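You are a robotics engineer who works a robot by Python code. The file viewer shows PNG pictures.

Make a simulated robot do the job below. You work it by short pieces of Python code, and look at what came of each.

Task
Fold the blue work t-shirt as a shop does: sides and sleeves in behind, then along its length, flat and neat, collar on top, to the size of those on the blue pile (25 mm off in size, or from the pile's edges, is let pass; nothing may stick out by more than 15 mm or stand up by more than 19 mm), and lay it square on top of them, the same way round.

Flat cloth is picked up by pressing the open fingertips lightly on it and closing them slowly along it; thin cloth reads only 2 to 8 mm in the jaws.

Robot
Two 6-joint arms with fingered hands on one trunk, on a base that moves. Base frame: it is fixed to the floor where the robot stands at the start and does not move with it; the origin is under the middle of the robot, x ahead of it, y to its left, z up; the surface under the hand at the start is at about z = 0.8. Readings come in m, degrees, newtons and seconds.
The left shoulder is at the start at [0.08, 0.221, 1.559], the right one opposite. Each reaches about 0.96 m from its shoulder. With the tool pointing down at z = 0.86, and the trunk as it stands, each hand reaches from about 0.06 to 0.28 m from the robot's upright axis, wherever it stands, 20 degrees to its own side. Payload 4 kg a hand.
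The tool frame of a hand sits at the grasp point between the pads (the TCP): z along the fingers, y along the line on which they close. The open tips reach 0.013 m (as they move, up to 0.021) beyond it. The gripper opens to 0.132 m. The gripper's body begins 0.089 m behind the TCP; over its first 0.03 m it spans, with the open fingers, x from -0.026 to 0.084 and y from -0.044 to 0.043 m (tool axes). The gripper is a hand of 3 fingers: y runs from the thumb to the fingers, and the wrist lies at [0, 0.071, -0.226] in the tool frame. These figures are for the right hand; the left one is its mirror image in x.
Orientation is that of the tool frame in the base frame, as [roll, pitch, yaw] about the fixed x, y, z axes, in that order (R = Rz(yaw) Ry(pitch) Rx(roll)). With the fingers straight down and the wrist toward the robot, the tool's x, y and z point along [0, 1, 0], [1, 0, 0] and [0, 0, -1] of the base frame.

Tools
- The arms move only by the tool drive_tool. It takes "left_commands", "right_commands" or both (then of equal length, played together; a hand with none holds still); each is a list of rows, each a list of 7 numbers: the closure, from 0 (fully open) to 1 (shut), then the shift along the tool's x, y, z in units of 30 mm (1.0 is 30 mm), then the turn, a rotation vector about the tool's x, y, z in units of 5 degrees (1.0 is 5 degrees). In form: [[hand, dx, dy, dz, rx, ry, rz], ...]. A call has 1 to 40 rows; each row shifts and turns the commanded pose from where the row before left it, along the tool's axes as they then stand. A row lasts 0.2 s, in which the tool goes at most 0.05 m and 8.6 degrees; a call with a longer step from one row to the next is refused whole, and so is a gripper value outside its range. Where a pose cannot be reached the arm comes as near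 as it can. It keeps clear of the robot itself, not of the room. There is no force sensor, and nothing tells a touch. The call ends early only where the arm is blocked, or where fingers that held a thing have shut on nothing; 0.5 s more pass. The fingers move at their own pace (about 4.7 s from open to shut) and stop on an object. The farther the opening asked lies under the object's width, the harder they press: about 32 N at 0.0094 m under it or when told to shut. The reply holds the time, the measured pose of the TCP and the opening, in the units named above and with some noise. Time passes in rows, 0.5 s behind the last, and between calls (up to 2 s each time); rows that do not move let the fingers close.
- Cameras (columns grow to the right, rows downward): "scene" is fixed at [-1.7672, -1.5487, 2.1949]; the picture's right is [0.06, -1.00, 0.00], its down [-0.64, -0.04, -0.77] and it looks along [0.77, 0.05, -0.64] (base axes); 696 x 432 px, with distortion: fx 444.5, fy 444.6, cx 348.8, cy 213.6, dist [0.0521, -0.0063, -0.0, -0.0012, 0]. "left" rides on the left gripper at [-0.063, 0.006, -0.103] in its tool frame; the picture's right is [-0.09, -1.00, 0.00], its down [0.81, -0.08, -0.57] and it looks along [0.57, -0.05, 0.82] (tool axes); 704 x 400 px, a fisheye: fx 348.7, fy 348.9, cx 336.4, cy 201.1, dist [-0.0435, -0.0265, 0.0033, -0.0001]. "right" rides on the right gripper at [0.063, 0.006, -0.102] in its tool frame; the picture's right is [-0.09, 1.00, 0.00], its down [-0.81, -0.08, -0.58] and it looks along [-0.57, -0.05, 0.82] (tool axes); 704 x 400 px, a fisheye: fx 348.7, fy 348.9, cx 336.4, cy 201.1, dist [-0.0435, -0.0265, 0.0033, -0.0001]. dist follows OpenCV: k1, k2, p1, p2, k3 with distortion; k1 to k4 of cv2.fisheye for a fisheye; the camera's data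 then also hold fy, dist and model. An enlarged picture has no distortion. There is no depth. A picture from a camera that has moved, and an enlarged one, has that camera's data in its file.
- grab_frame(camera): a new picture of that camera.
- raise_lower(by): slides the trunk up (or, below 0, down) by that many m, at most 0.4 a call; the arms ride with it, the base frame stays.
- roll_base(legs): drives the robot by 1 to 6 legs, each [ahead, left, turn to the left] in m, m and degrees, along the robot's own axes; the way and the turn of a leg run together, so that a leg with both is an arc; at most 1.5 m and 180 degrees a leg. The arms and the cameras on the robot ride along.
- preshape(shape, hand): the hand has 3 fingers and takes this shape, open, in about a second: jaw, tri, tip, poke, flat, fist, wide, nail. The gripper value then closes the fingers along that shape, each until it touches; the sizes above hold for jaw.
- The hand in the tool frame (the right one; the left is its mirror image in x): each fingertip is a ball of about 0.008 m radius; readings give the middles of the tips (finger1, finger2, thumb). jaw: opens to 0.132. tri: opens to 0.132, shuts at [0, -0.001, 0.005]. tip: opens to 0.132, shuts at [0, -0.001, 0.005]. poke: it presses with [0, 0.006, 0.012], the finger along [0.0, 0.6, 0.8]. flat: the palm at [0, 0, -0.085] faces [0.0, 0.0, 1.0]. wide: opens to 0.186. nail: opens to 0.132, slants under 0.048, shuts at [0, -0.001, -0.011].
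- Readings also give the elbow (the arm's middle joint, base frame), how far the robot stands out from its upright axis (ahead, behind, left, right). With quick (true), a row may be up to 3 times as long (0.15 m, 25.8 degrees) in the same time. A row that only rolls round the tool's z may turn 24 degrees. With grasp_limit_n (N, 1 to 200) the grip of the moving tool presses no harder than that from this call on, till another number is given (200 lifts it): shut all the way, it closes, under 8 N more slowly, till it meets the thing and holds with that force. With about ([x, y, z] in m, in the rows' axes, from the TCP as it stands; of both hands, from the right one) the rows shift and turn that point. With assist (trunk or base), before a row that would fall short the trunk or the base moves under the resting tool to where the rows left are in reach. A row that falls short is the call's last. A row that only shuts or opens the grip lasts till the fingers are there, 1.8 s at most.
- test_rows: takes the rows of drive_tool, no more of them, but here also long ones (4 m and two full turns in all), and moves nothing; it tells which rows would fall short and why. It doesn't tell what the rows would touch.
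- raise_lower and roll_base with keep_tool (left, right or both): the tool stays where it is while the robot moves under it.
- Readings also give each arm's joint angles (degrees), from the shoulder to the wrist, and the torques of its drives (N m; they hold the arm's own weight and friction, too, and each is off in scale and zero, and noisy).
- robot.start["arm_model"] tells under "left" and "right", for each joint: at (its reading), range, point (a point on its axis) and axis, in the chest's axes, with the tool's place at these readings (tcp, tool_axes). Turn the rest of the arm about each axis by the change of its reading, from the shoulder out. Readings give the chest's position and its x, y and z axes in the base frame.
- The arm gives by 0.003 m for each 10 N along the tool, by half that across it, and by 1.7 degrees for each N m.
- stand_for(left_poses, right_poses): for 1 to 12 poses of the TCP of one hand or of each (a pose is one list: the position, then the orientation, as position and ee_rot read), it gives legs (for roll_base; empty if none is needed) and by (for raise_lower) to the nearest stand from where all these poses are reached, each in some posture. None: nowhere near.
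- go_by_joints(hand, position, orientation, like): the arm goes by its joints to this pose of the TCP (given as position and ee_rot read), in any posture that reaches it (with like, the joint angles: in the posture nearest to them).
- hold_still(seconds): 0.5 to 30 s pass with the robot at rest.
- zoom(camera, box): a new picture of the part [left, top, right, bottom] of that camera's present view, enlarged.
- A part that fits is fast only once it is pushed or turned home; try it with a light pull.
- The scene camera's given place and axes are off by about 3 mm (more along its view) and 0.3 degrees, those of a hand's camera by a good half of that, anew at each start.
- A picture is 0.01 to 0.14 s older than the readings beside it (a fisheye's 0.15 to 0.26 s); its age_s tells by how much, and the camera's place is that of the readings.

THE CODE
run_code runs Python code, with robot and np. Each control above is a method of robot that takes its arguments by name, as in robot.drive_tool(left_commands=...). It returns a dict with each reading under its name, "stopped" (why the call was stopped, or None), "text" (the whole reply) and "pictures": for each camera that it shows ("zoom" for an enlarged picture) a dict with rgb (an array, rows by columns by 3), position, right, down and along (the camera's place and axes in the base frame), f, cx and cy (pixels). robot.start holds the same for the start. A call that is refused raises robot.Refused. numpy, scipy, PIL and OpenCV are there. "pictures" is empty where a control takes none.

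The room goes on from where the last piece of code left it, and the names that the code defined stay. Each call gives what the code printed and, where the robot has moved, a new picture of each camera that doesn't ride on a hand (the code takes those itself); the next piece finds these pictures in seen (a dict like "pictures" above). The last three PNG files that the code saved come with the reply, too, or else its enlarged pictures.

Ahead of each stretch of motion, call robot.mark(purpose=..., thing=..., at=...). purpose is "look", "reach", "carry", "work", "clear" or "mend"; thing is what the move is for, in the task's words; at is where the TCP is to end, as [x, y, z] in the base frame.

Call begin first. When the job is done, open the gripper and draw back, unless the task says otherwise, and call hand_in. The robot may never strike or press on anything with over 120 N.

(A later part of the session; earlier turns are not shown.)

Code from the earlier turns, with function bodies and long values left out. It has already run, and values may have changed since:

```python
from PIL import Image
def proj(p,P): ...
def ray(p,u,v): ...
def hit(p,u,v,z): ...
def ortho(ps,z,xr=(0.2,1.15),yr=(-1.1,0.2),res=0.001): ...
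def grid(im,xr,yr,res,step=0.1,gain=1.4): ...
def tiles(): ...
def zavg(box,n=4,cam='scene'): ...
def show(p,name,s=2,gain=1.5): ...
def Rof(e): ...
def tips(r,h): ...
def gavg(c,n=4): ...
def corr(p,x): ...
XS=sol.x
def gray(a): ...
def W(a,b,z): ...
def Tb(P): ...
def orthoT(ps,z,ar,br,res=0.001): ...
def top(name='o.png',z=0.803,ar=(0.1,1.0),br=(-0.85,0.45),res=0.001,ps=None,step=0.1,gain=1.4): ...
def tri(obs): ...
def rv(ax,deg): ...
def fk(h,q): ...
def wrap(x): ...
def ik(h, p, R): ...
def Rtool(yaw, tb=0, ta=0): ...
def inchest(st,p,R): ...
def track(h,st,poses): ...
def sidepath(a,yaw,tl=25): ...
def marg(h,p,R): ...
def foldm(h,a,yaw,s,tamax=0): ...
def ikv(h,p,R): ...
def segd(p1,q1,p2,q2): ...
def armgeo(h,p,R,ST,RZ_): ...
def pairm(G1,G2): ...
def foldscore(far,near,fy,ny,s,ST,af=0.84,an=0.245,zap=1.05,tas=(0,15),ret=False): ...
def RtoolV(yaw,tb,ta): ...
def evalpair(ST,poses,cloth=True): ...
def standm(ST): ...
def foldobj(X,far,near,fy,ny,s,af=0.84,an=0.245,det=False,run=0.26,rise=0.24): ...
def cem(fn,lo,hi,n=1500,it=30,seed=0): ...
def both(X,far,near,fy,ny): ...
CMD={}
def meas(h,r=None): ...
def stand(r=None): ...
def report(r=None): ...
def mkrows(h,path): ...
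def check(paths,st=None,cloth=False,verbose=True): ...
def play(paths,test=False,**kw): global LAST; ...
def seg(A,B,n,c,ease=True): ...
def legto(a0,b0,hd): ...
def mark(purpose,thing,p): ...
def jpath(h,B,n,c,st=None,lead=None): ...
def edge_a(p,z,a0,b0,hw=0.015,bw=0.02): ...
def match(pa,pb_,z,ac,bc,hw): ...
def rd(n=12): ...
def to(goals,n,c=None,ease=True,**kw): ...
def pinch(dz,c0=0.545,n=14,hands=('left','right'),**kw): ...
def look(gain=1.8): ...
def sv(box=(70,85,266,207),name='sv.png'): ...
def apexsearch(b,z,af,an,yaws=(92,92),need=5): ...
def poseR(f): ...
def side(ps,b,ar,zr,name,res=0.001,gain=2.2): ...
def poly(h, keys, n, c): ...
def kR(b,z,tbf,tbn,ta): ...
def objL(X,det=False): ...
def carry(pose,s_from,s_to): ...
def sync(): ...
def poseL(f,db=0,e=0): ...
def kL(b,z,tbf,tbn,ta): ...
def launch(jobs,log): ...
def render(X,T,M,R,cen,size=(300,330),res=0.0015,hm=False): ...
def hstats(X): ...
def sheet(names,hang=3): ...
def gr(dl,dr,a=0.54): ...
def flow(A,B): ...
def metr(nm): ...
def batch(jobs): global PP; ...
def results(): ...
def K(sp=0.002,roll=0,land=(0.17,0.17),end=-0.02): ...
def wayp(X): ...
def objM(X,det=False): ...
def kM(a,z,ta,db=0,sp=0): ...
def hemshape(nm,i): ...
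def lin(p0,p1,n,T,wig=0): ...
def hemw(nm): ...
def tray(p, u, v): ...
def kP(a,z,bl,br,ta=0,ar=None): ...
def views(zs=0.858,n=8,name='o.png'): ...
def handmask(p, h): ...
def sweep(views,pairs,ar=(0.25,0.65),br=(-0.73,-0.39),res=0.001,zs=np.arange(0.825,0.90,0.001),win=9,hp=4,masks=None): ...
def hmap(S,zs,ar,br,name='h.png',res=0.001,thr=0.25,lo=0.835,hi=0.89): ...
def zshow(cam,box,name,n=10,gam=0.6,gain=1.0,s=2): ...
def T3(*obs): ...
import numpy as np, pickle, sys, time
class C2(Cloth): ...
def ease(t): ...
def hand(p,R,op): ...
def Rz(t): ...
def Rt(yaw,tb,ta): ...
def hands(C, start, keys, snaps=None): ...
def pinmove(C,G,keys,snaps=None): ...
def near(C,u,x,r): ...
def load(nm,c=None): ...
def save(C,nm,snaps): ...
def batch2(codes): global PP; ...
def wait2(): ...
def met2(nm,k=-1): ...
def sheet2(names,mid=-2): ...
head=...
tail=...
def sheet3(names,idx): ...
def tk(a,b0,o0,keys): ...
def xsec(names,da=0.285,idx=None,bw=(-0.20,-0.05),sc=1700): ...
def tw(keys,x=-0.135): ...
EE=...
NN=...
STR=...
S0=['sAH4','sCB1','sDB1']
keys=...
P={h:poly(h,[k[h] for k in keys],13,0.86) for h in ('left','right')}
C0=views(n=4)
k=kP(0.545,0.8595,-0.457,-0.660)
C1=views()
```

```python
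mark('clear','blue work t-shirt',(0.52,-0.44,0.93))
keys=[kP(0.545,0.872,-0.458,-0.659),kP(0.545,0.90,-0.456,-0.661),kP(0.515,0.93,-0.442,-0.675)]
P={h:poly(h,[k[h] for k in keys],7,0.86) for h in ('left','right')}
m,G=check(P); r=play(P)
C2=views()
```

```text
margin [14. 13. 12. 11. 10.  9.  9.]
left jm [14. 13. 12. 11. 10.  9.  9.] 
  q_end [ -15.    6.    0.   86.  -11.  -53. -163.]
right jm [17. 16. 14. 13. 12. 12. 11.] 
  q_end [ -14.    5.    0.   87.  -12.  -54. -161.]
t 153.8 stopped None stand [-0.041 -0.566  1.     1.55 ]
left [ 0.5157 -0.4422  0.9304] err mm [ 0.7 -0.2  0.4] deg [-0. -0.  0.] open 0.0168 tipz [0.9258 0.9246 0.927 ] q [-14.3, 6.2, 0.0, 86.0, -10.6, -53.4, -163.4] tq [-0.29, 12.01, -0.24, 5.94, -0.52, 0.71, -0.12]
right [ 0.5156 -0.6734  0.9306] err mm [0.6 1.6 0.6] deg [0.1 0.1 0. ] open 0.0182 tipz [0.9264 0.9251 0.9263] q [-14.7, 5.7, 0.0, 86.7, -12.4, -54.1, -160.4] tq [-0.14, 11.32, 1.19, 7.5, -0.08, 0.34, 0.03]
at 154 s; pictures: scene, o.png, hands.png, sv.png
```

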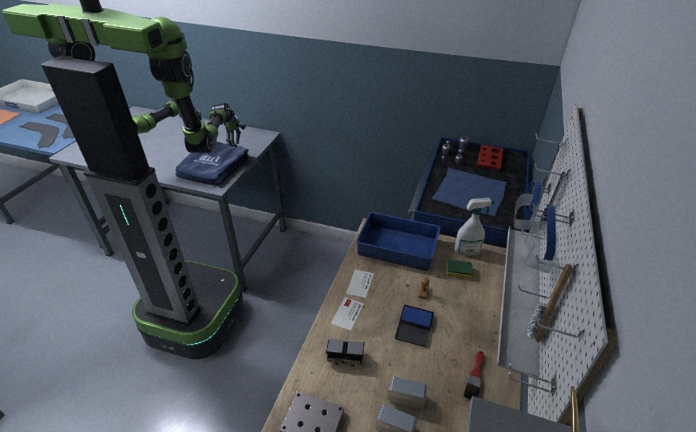

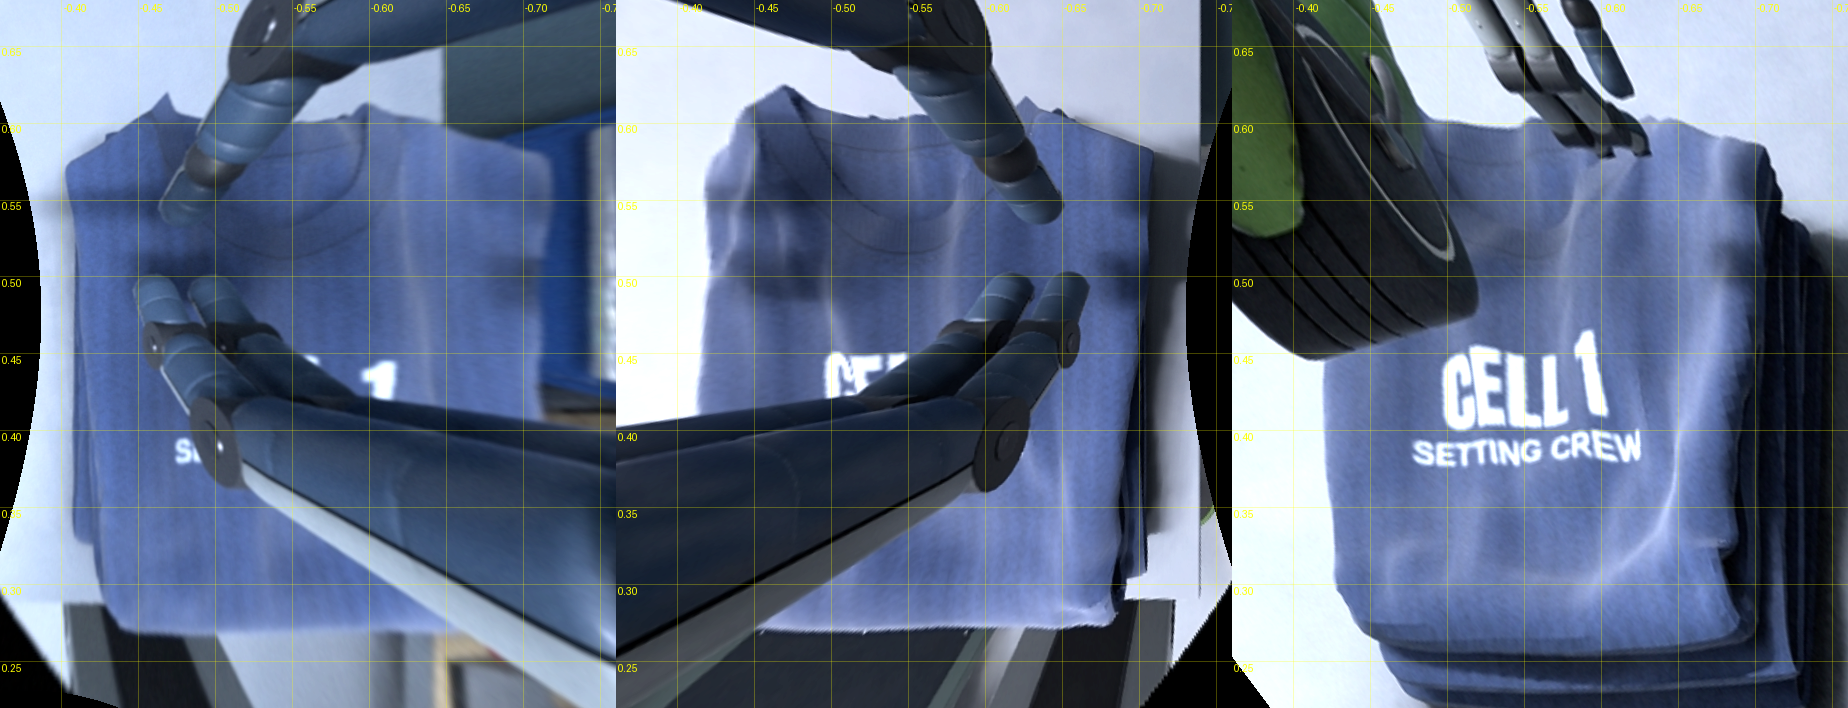

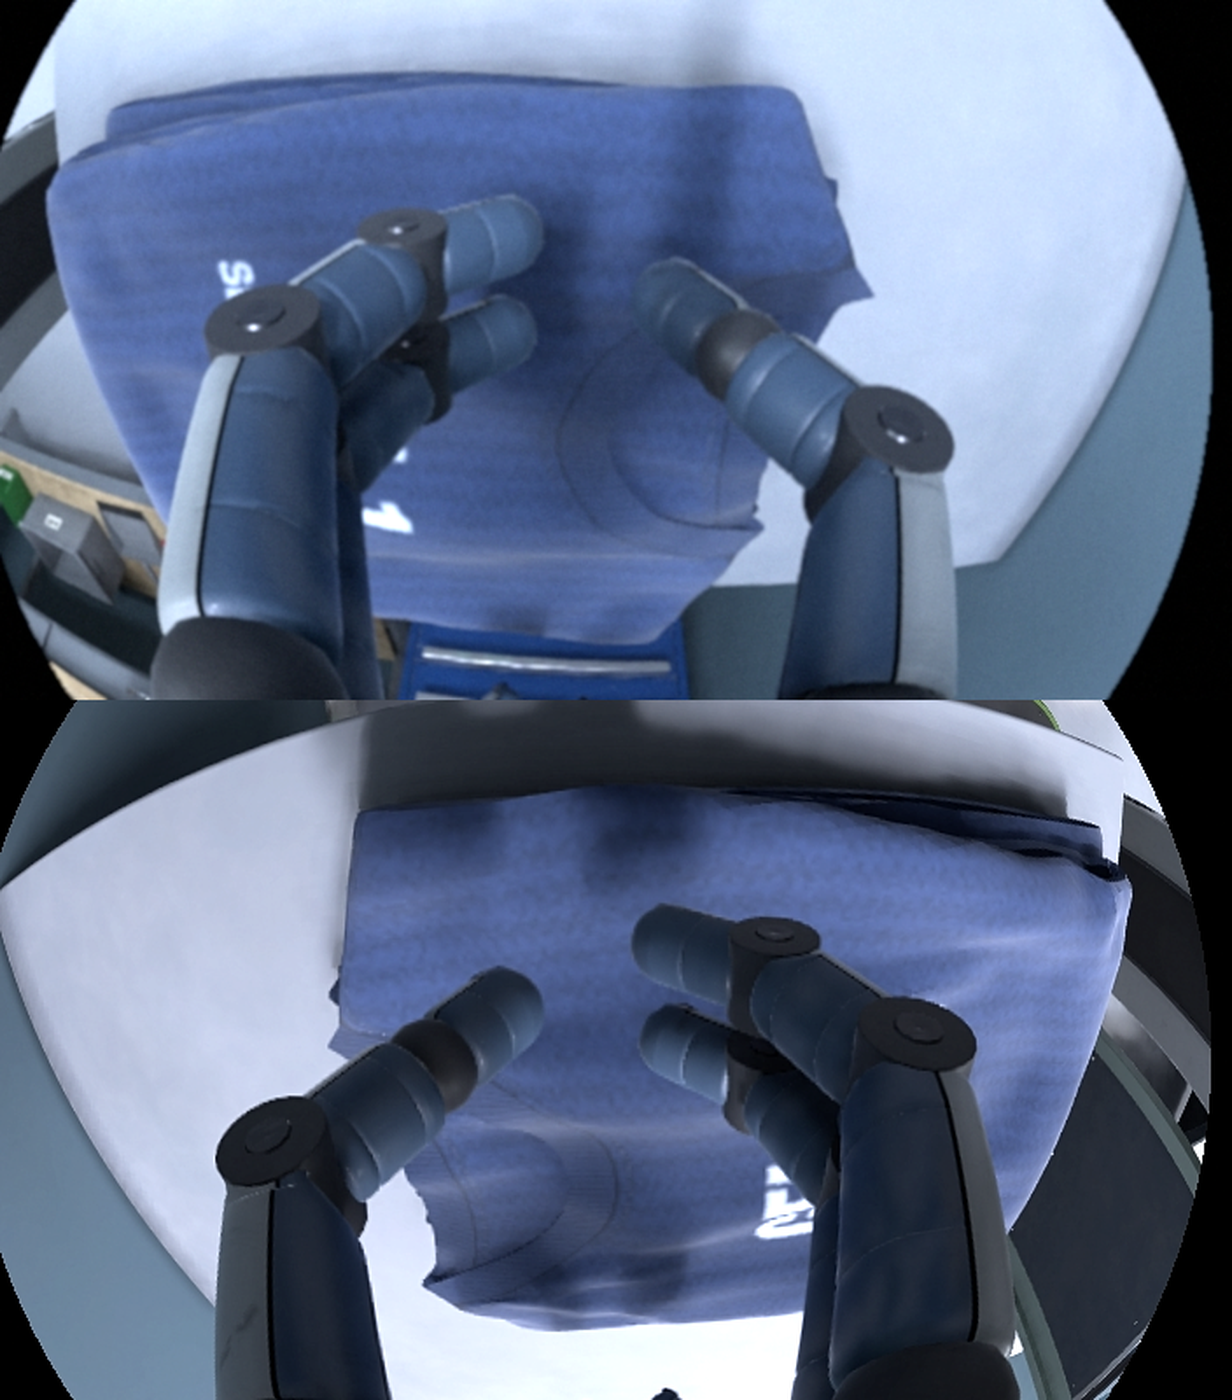

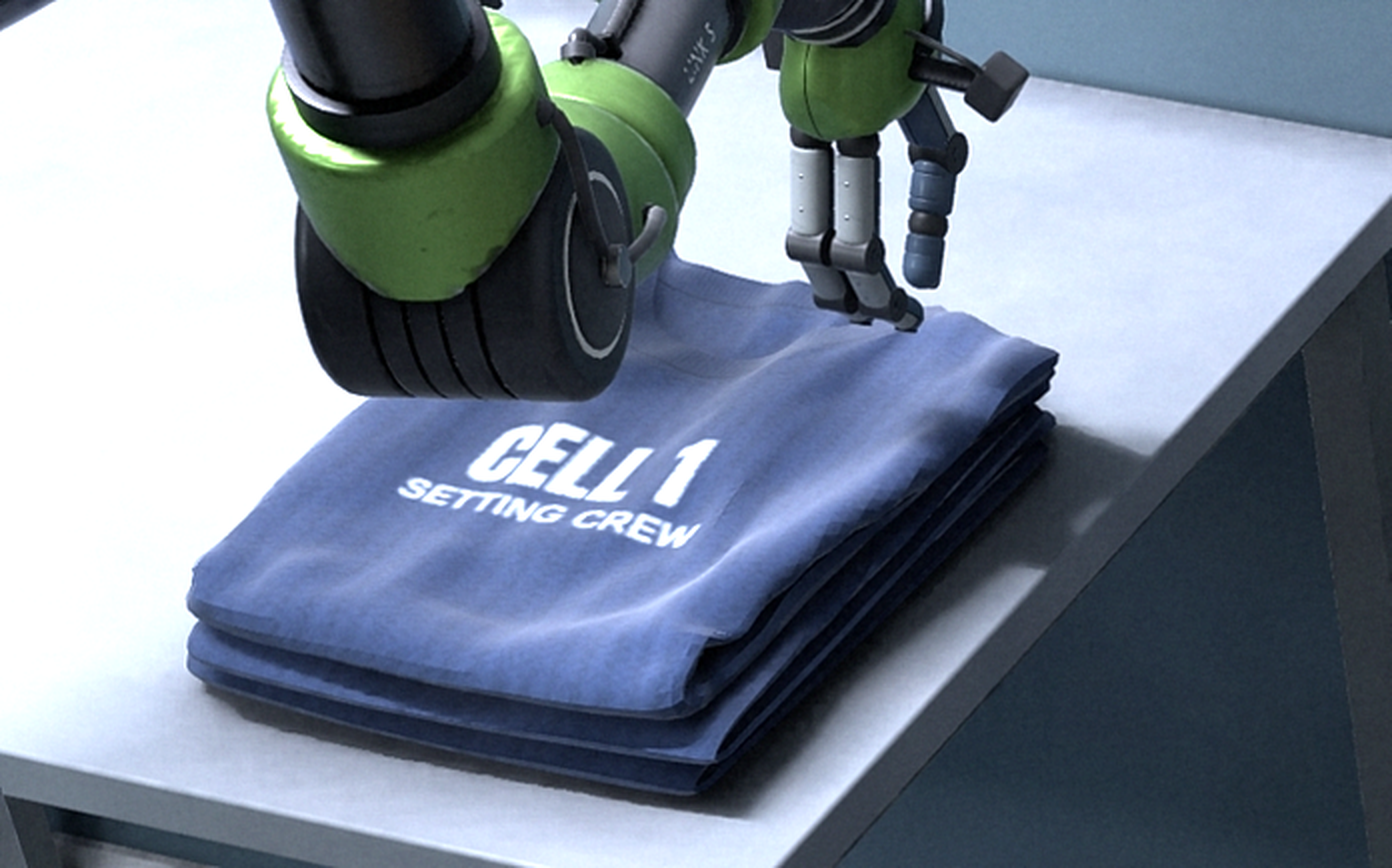

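```python
mark('mend','blue work t-shirt',(0.533,-0.469,0.860))
keys=[kP(0.531,0.895,-0.448,-0.668),kP(0.533,0.88,-0.449,-0.667),kP(0.533,0.8585,-0.449,-0.667)]
P={h:poly(h,[k[h] for k in keys],6,0.86) for h in ('left','right')}
k=kP(0.533,0.8585,-0.469,-0.649)
for h in P: P[h]+=seg(keys[-1][h],k[h],7,0.86)
m,G=check(P); r=play(P)
C3=views()
```

```text
margin [ 9. 10. 11. 12. 13. 13. 14. 14. 15. 16. 16. 17. 17.]
left jm [ 9. 10. 11. 12. 13. 13. 14. 14. 15. 16. 16. 17. 17.] 
  q_end [ -17.   12.    0.   65.  -16.  -40. -155.]
right jm [12. 12. 14. 15. 16. 16. 17. 17. 18. 18. 19. 19. 20.] 
  q_end [ -17.   12.    0.   66.  -18.  -41. -152.]
t 157.0 stopped None stand [-0.041 -0.566  1.     1.55 ]
left [ 0.5341 -0.4686  0.86  ] err mm [1.1 0.4 1.5] deg [ 0.1 -0.1 -0. ] open 0.0178 tipz [0.8566 0.8567 0.8584] q [-17.0, 12.7, 0.0, 65.6, -16.0, -40.4, -155.4] tq [-1.59, 12.89, -0.59, 5.02, -0.34, 0.69, 0.08]
right [ 0.5342 -0.6494  0.8611] err mm [ 1.2 -0.4  2.6] deg [-0.1  0.   0. ] open 0.0182 tipz [0.8569 0.8558 0.8569] q [-17.1, 12.2, 0.0, 66.5, -17.7, -41.5, -152.5] tq [-1.84, 10.96, 0.96, 3.94, 0.5, 0.61, 0.31]
at 157 s; pictures: scene, o.png, hands.png, sv.png
```

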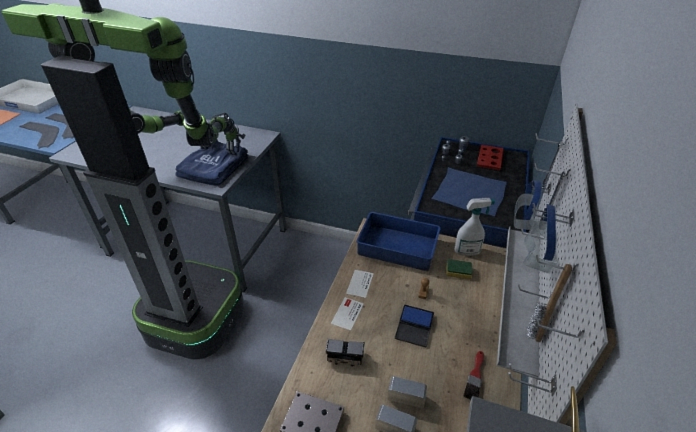

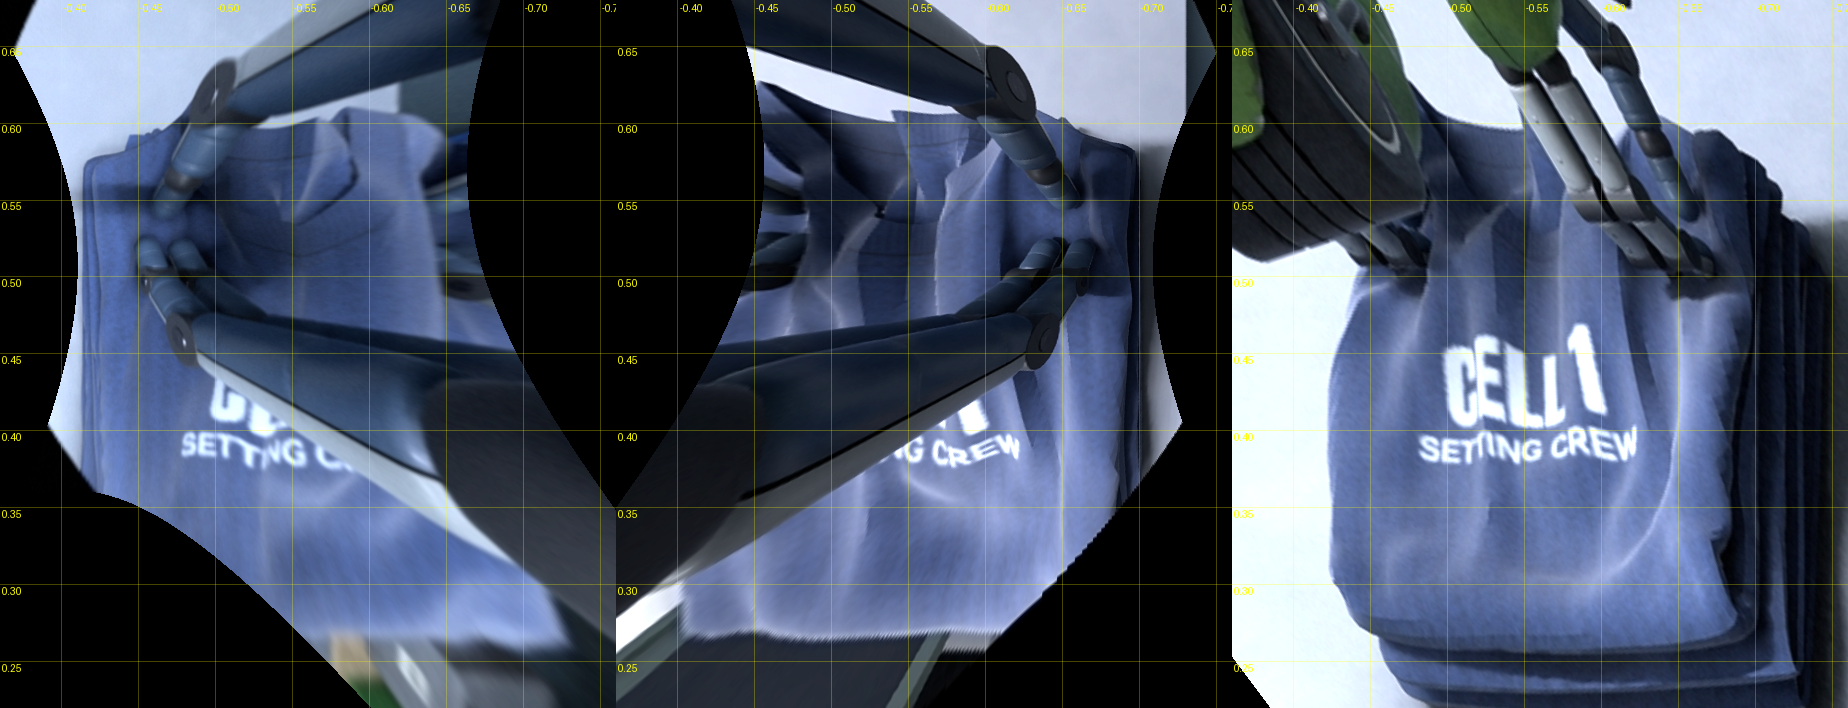

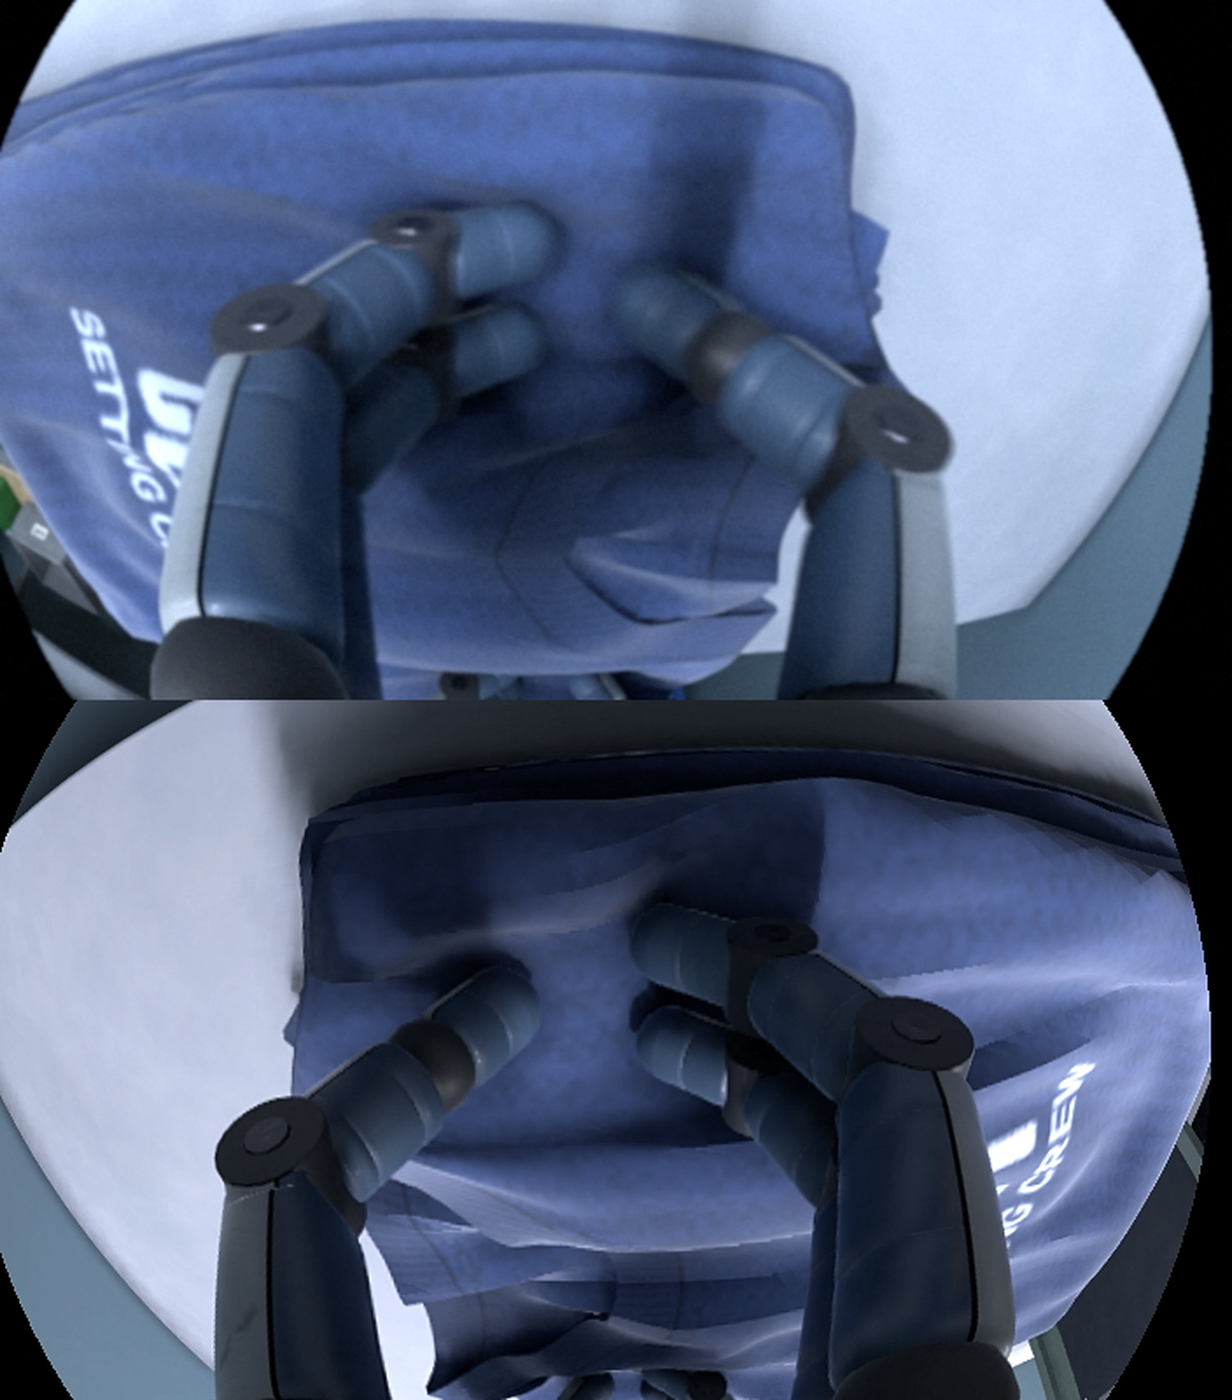

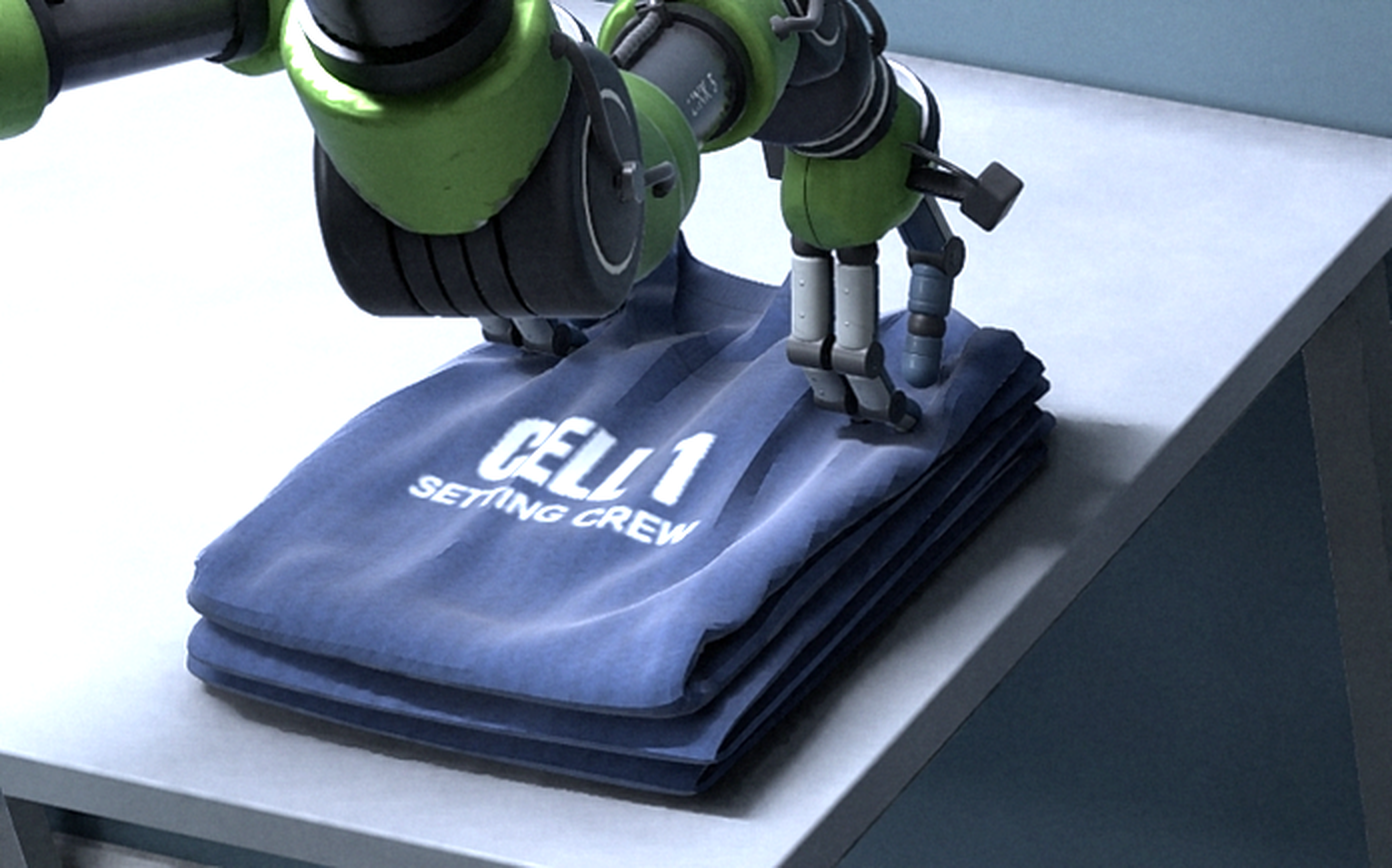

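```python
mark('clear','blue work t-shirt',(0.51,-0.45,0.925))
keys=[kP(0.533,0.869,-0.469,-0.649),kP(0.533,0.885,-0.464,-0.654),kP(0.51,0.925,-0.45,-0.668)]
P={h:poly(h,[k[h] for k in keys],7,0.86) for h in ('left','right')}
m,G=check(P); r=play(P)
C4=views()
```

```text
margin [17. 15. 14. 13. 12. 11. 10.]
left jm [17. 15. 14. 13. 12. 11. 10.] 
  q_end [ -16.    6.    0.   85.  -12.  -53. -162.]
right jm [19. 18. 16. 15. 14. 13. 13.] 
  q_end [ -16.    5.    0.   86.  -13.  -53. -159.]
t 159.4 stopped None stand [-0.041 -0.566  1.     1.55 ]
left [ 0.5108 -0.4501  0.9259] err mm [ 0.8 -0.1  0.9] deg [-0. -0.  0.] open 0.0187 tipz [0.9216 0.9208 0.9222] q [-15.5, 5.8, 0.0, 85.8, -11.6, -52.9, -161.8] tq [-0.83, 10.92, -0.84, 6.58, -0.54, 0.53, -0.14]
right [ 0.5105 -0.6672  0.9251] err mm [0.5 0.8 0.1] deg [0.1 0.1 0. ] open 0.018 tipz [0.9209 0.9188 0.9202] q [-15.7, 5.3, 0.0, 86.3, -13.3, -53.5, -159.0] tq [-1.05, 10.87, 0.81, 7.27, -0.19, 0.42, -0.14]
at 159 s; pictures: scene, o.png, hands.png, sv.png
```

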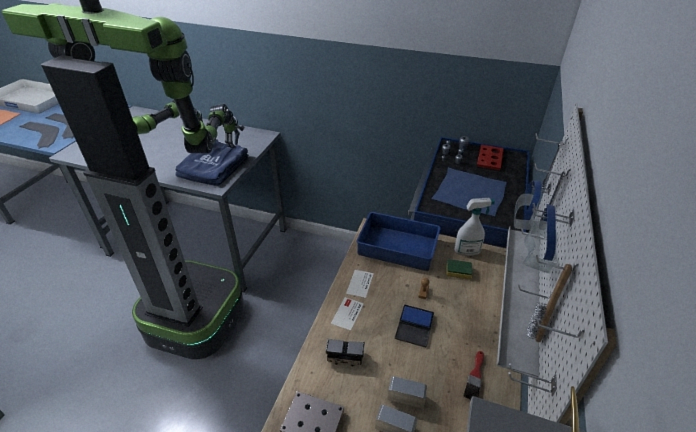

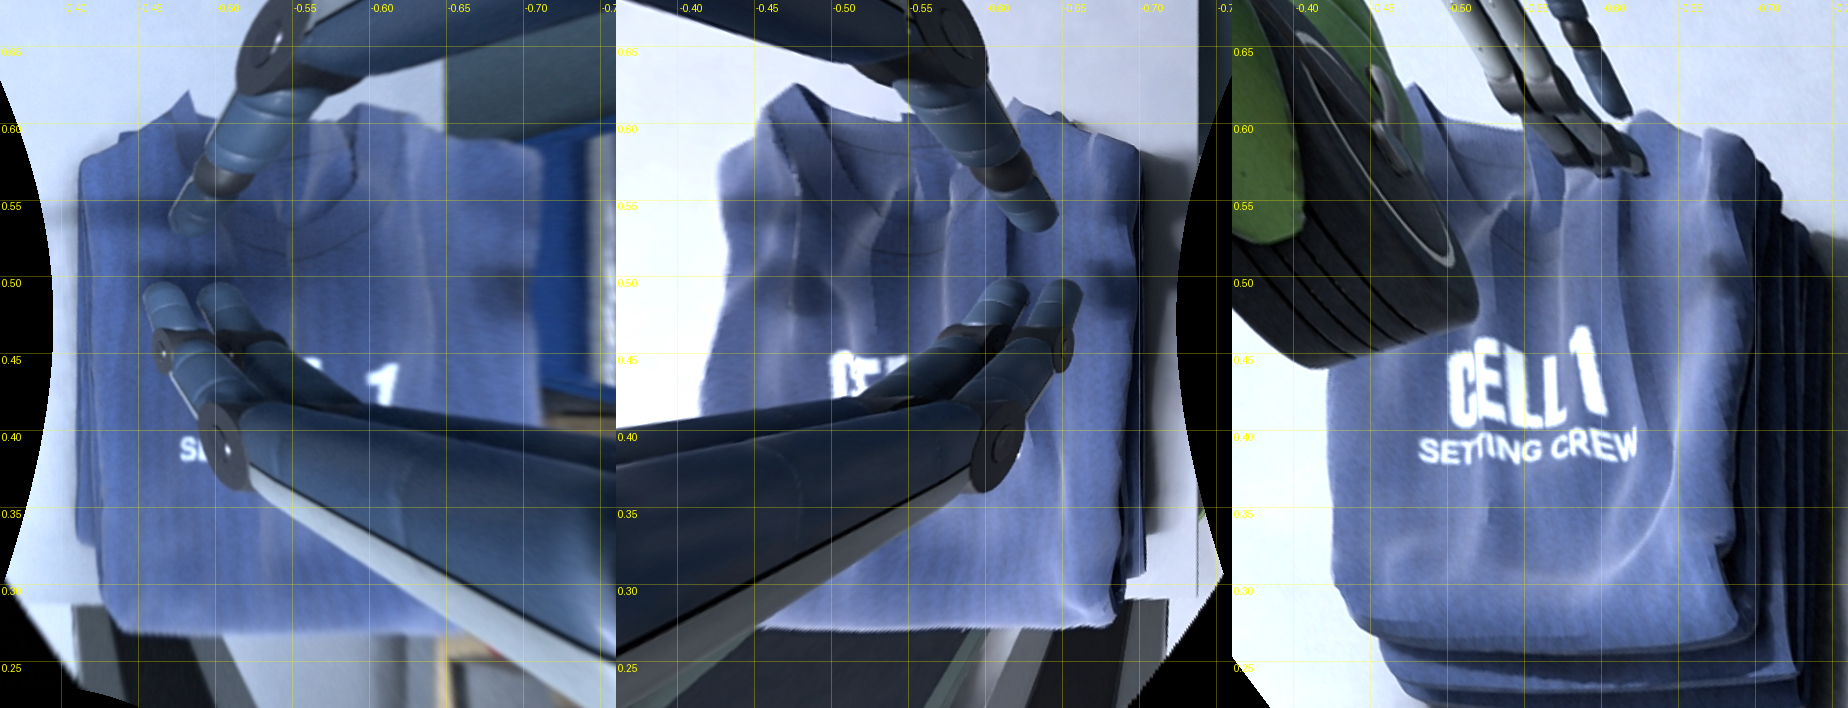

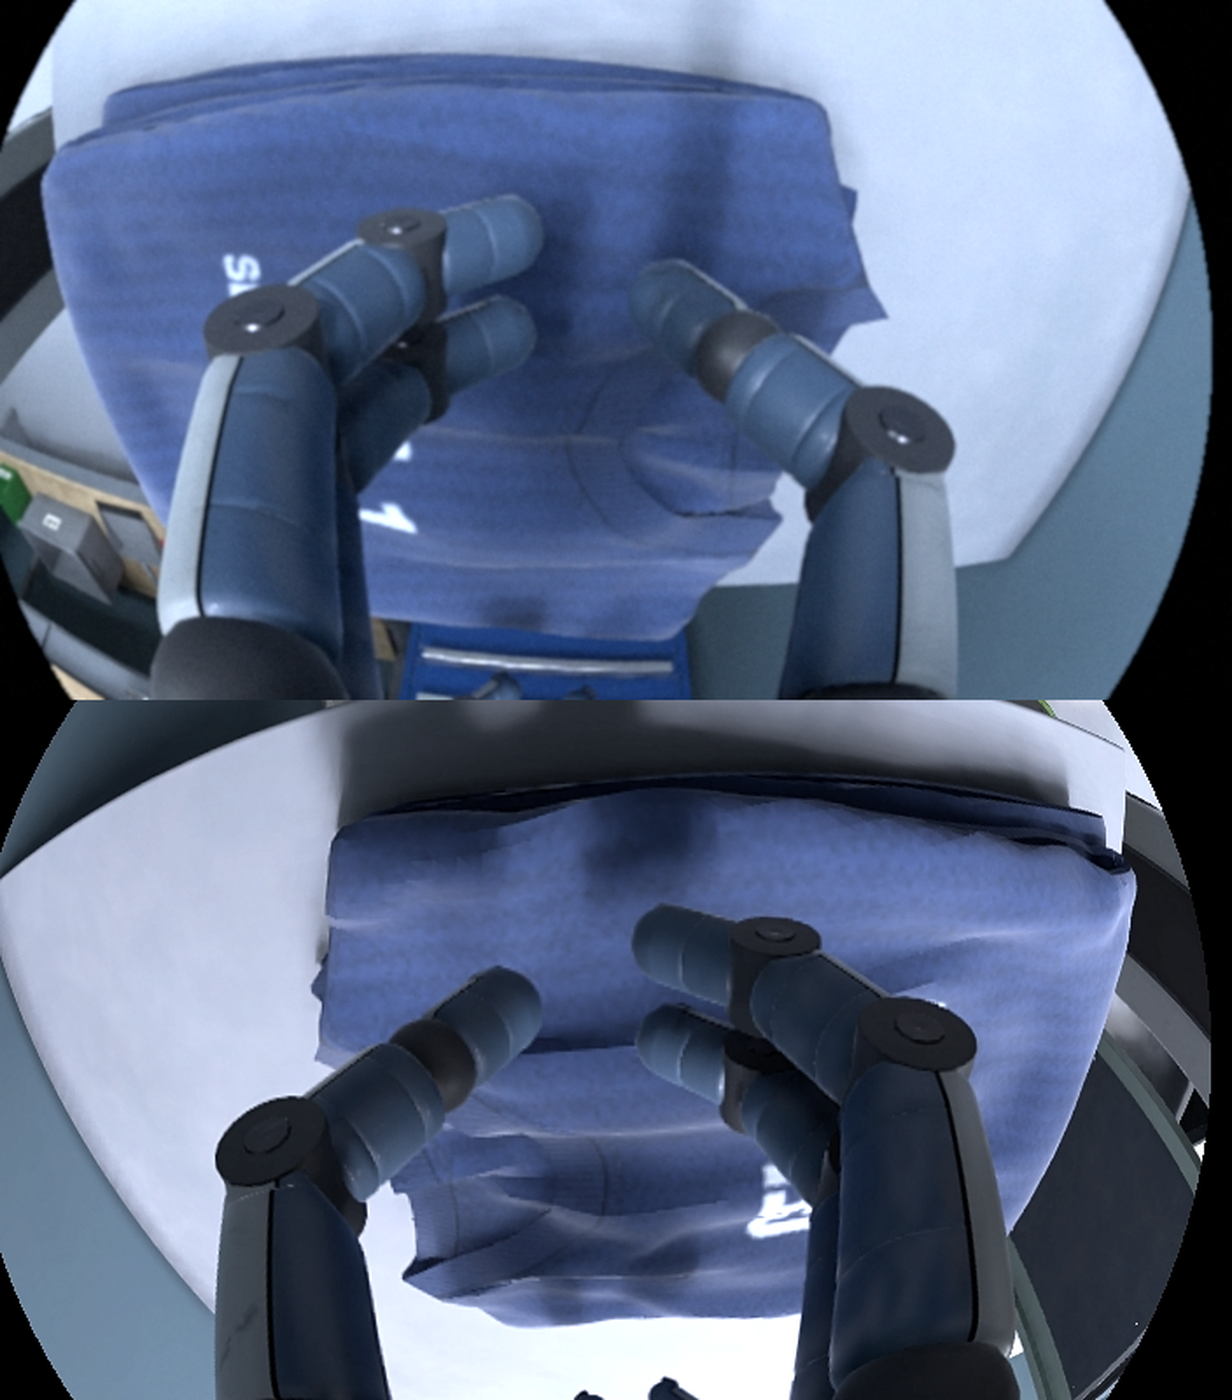

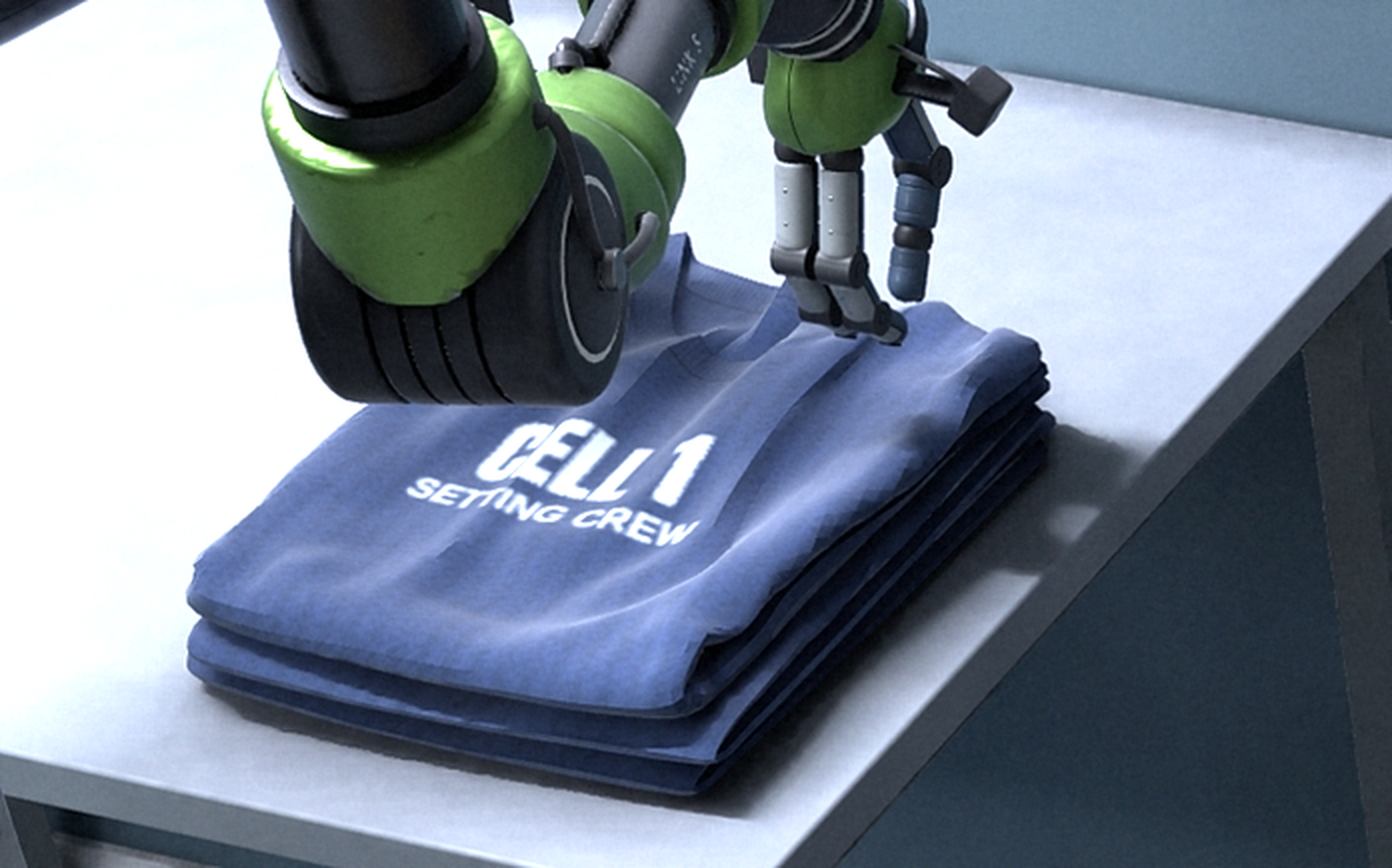

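```python
mark('work','blue work t-shirt',(0.55,-0.447,0.865))
keys=[kP(0.545,0.895,-0.457,-0.657),kP(0.55,0.88,-0.457,-0.657),kP(0.55,0.865,-0.457,-0.657)]
P={h:poly(h,[k[h] for k in keys],6,0.86) for h in ('left','right')}
k=kP(0.55,0.865,-0.447,-0.667)
for h in P: P[h]+=seg(keys[-1][h],k[h],4,0.86)
m,G=check(P); r=play(P)
C5=views()
```

```text
margin [11. 11. 12. 12. 13. 14. 14. 13. 12. 12.]
left jm [11. 11. 12. 12. 13. 14. 14. 13. 12. 12.] 
  q_end [ -14.   14.    0.   64.  -13.  -40. -160.]
right jm [13. 14. 15. 15. 16. 17. 17. 16. 16. 15.] 
  q_end [ -14.   13.    0.   65.  -15.  -41. -157.]
t 162.0 stopped None stand [-0.041 -0.566  1.     1.55 ]
left [ 0.5504 -0.447   0.8651] err mm [0.4 0.  0.1] deg [-0. -0.  0.] open 0.0187 tipz [0.8608 0.86   0.8614] q [-13.9, 14.2, 0.0, 64.6, -12.9, -40.0, -160.2] tq [-0.42, 13.57, -0.66, 5.73, -0.55, 0.64, -0.16]
right [ 0.5507 -0.6656  0.8651] err mm [0.7 1.4 0.1] deg [0.1 0.1 0. ] open 0.019 tipz [0.8609 0.8597 0.8602] q [-14.5, 13.7, 0.0, 65.2, -15.1, -40.9, -156.4] tq [0.84, 13.0, 0.88, 7.27, -0.17, 0.27, -0.13]
at 162 s; pictures: scene, o.png, hands.png, sv.png
```

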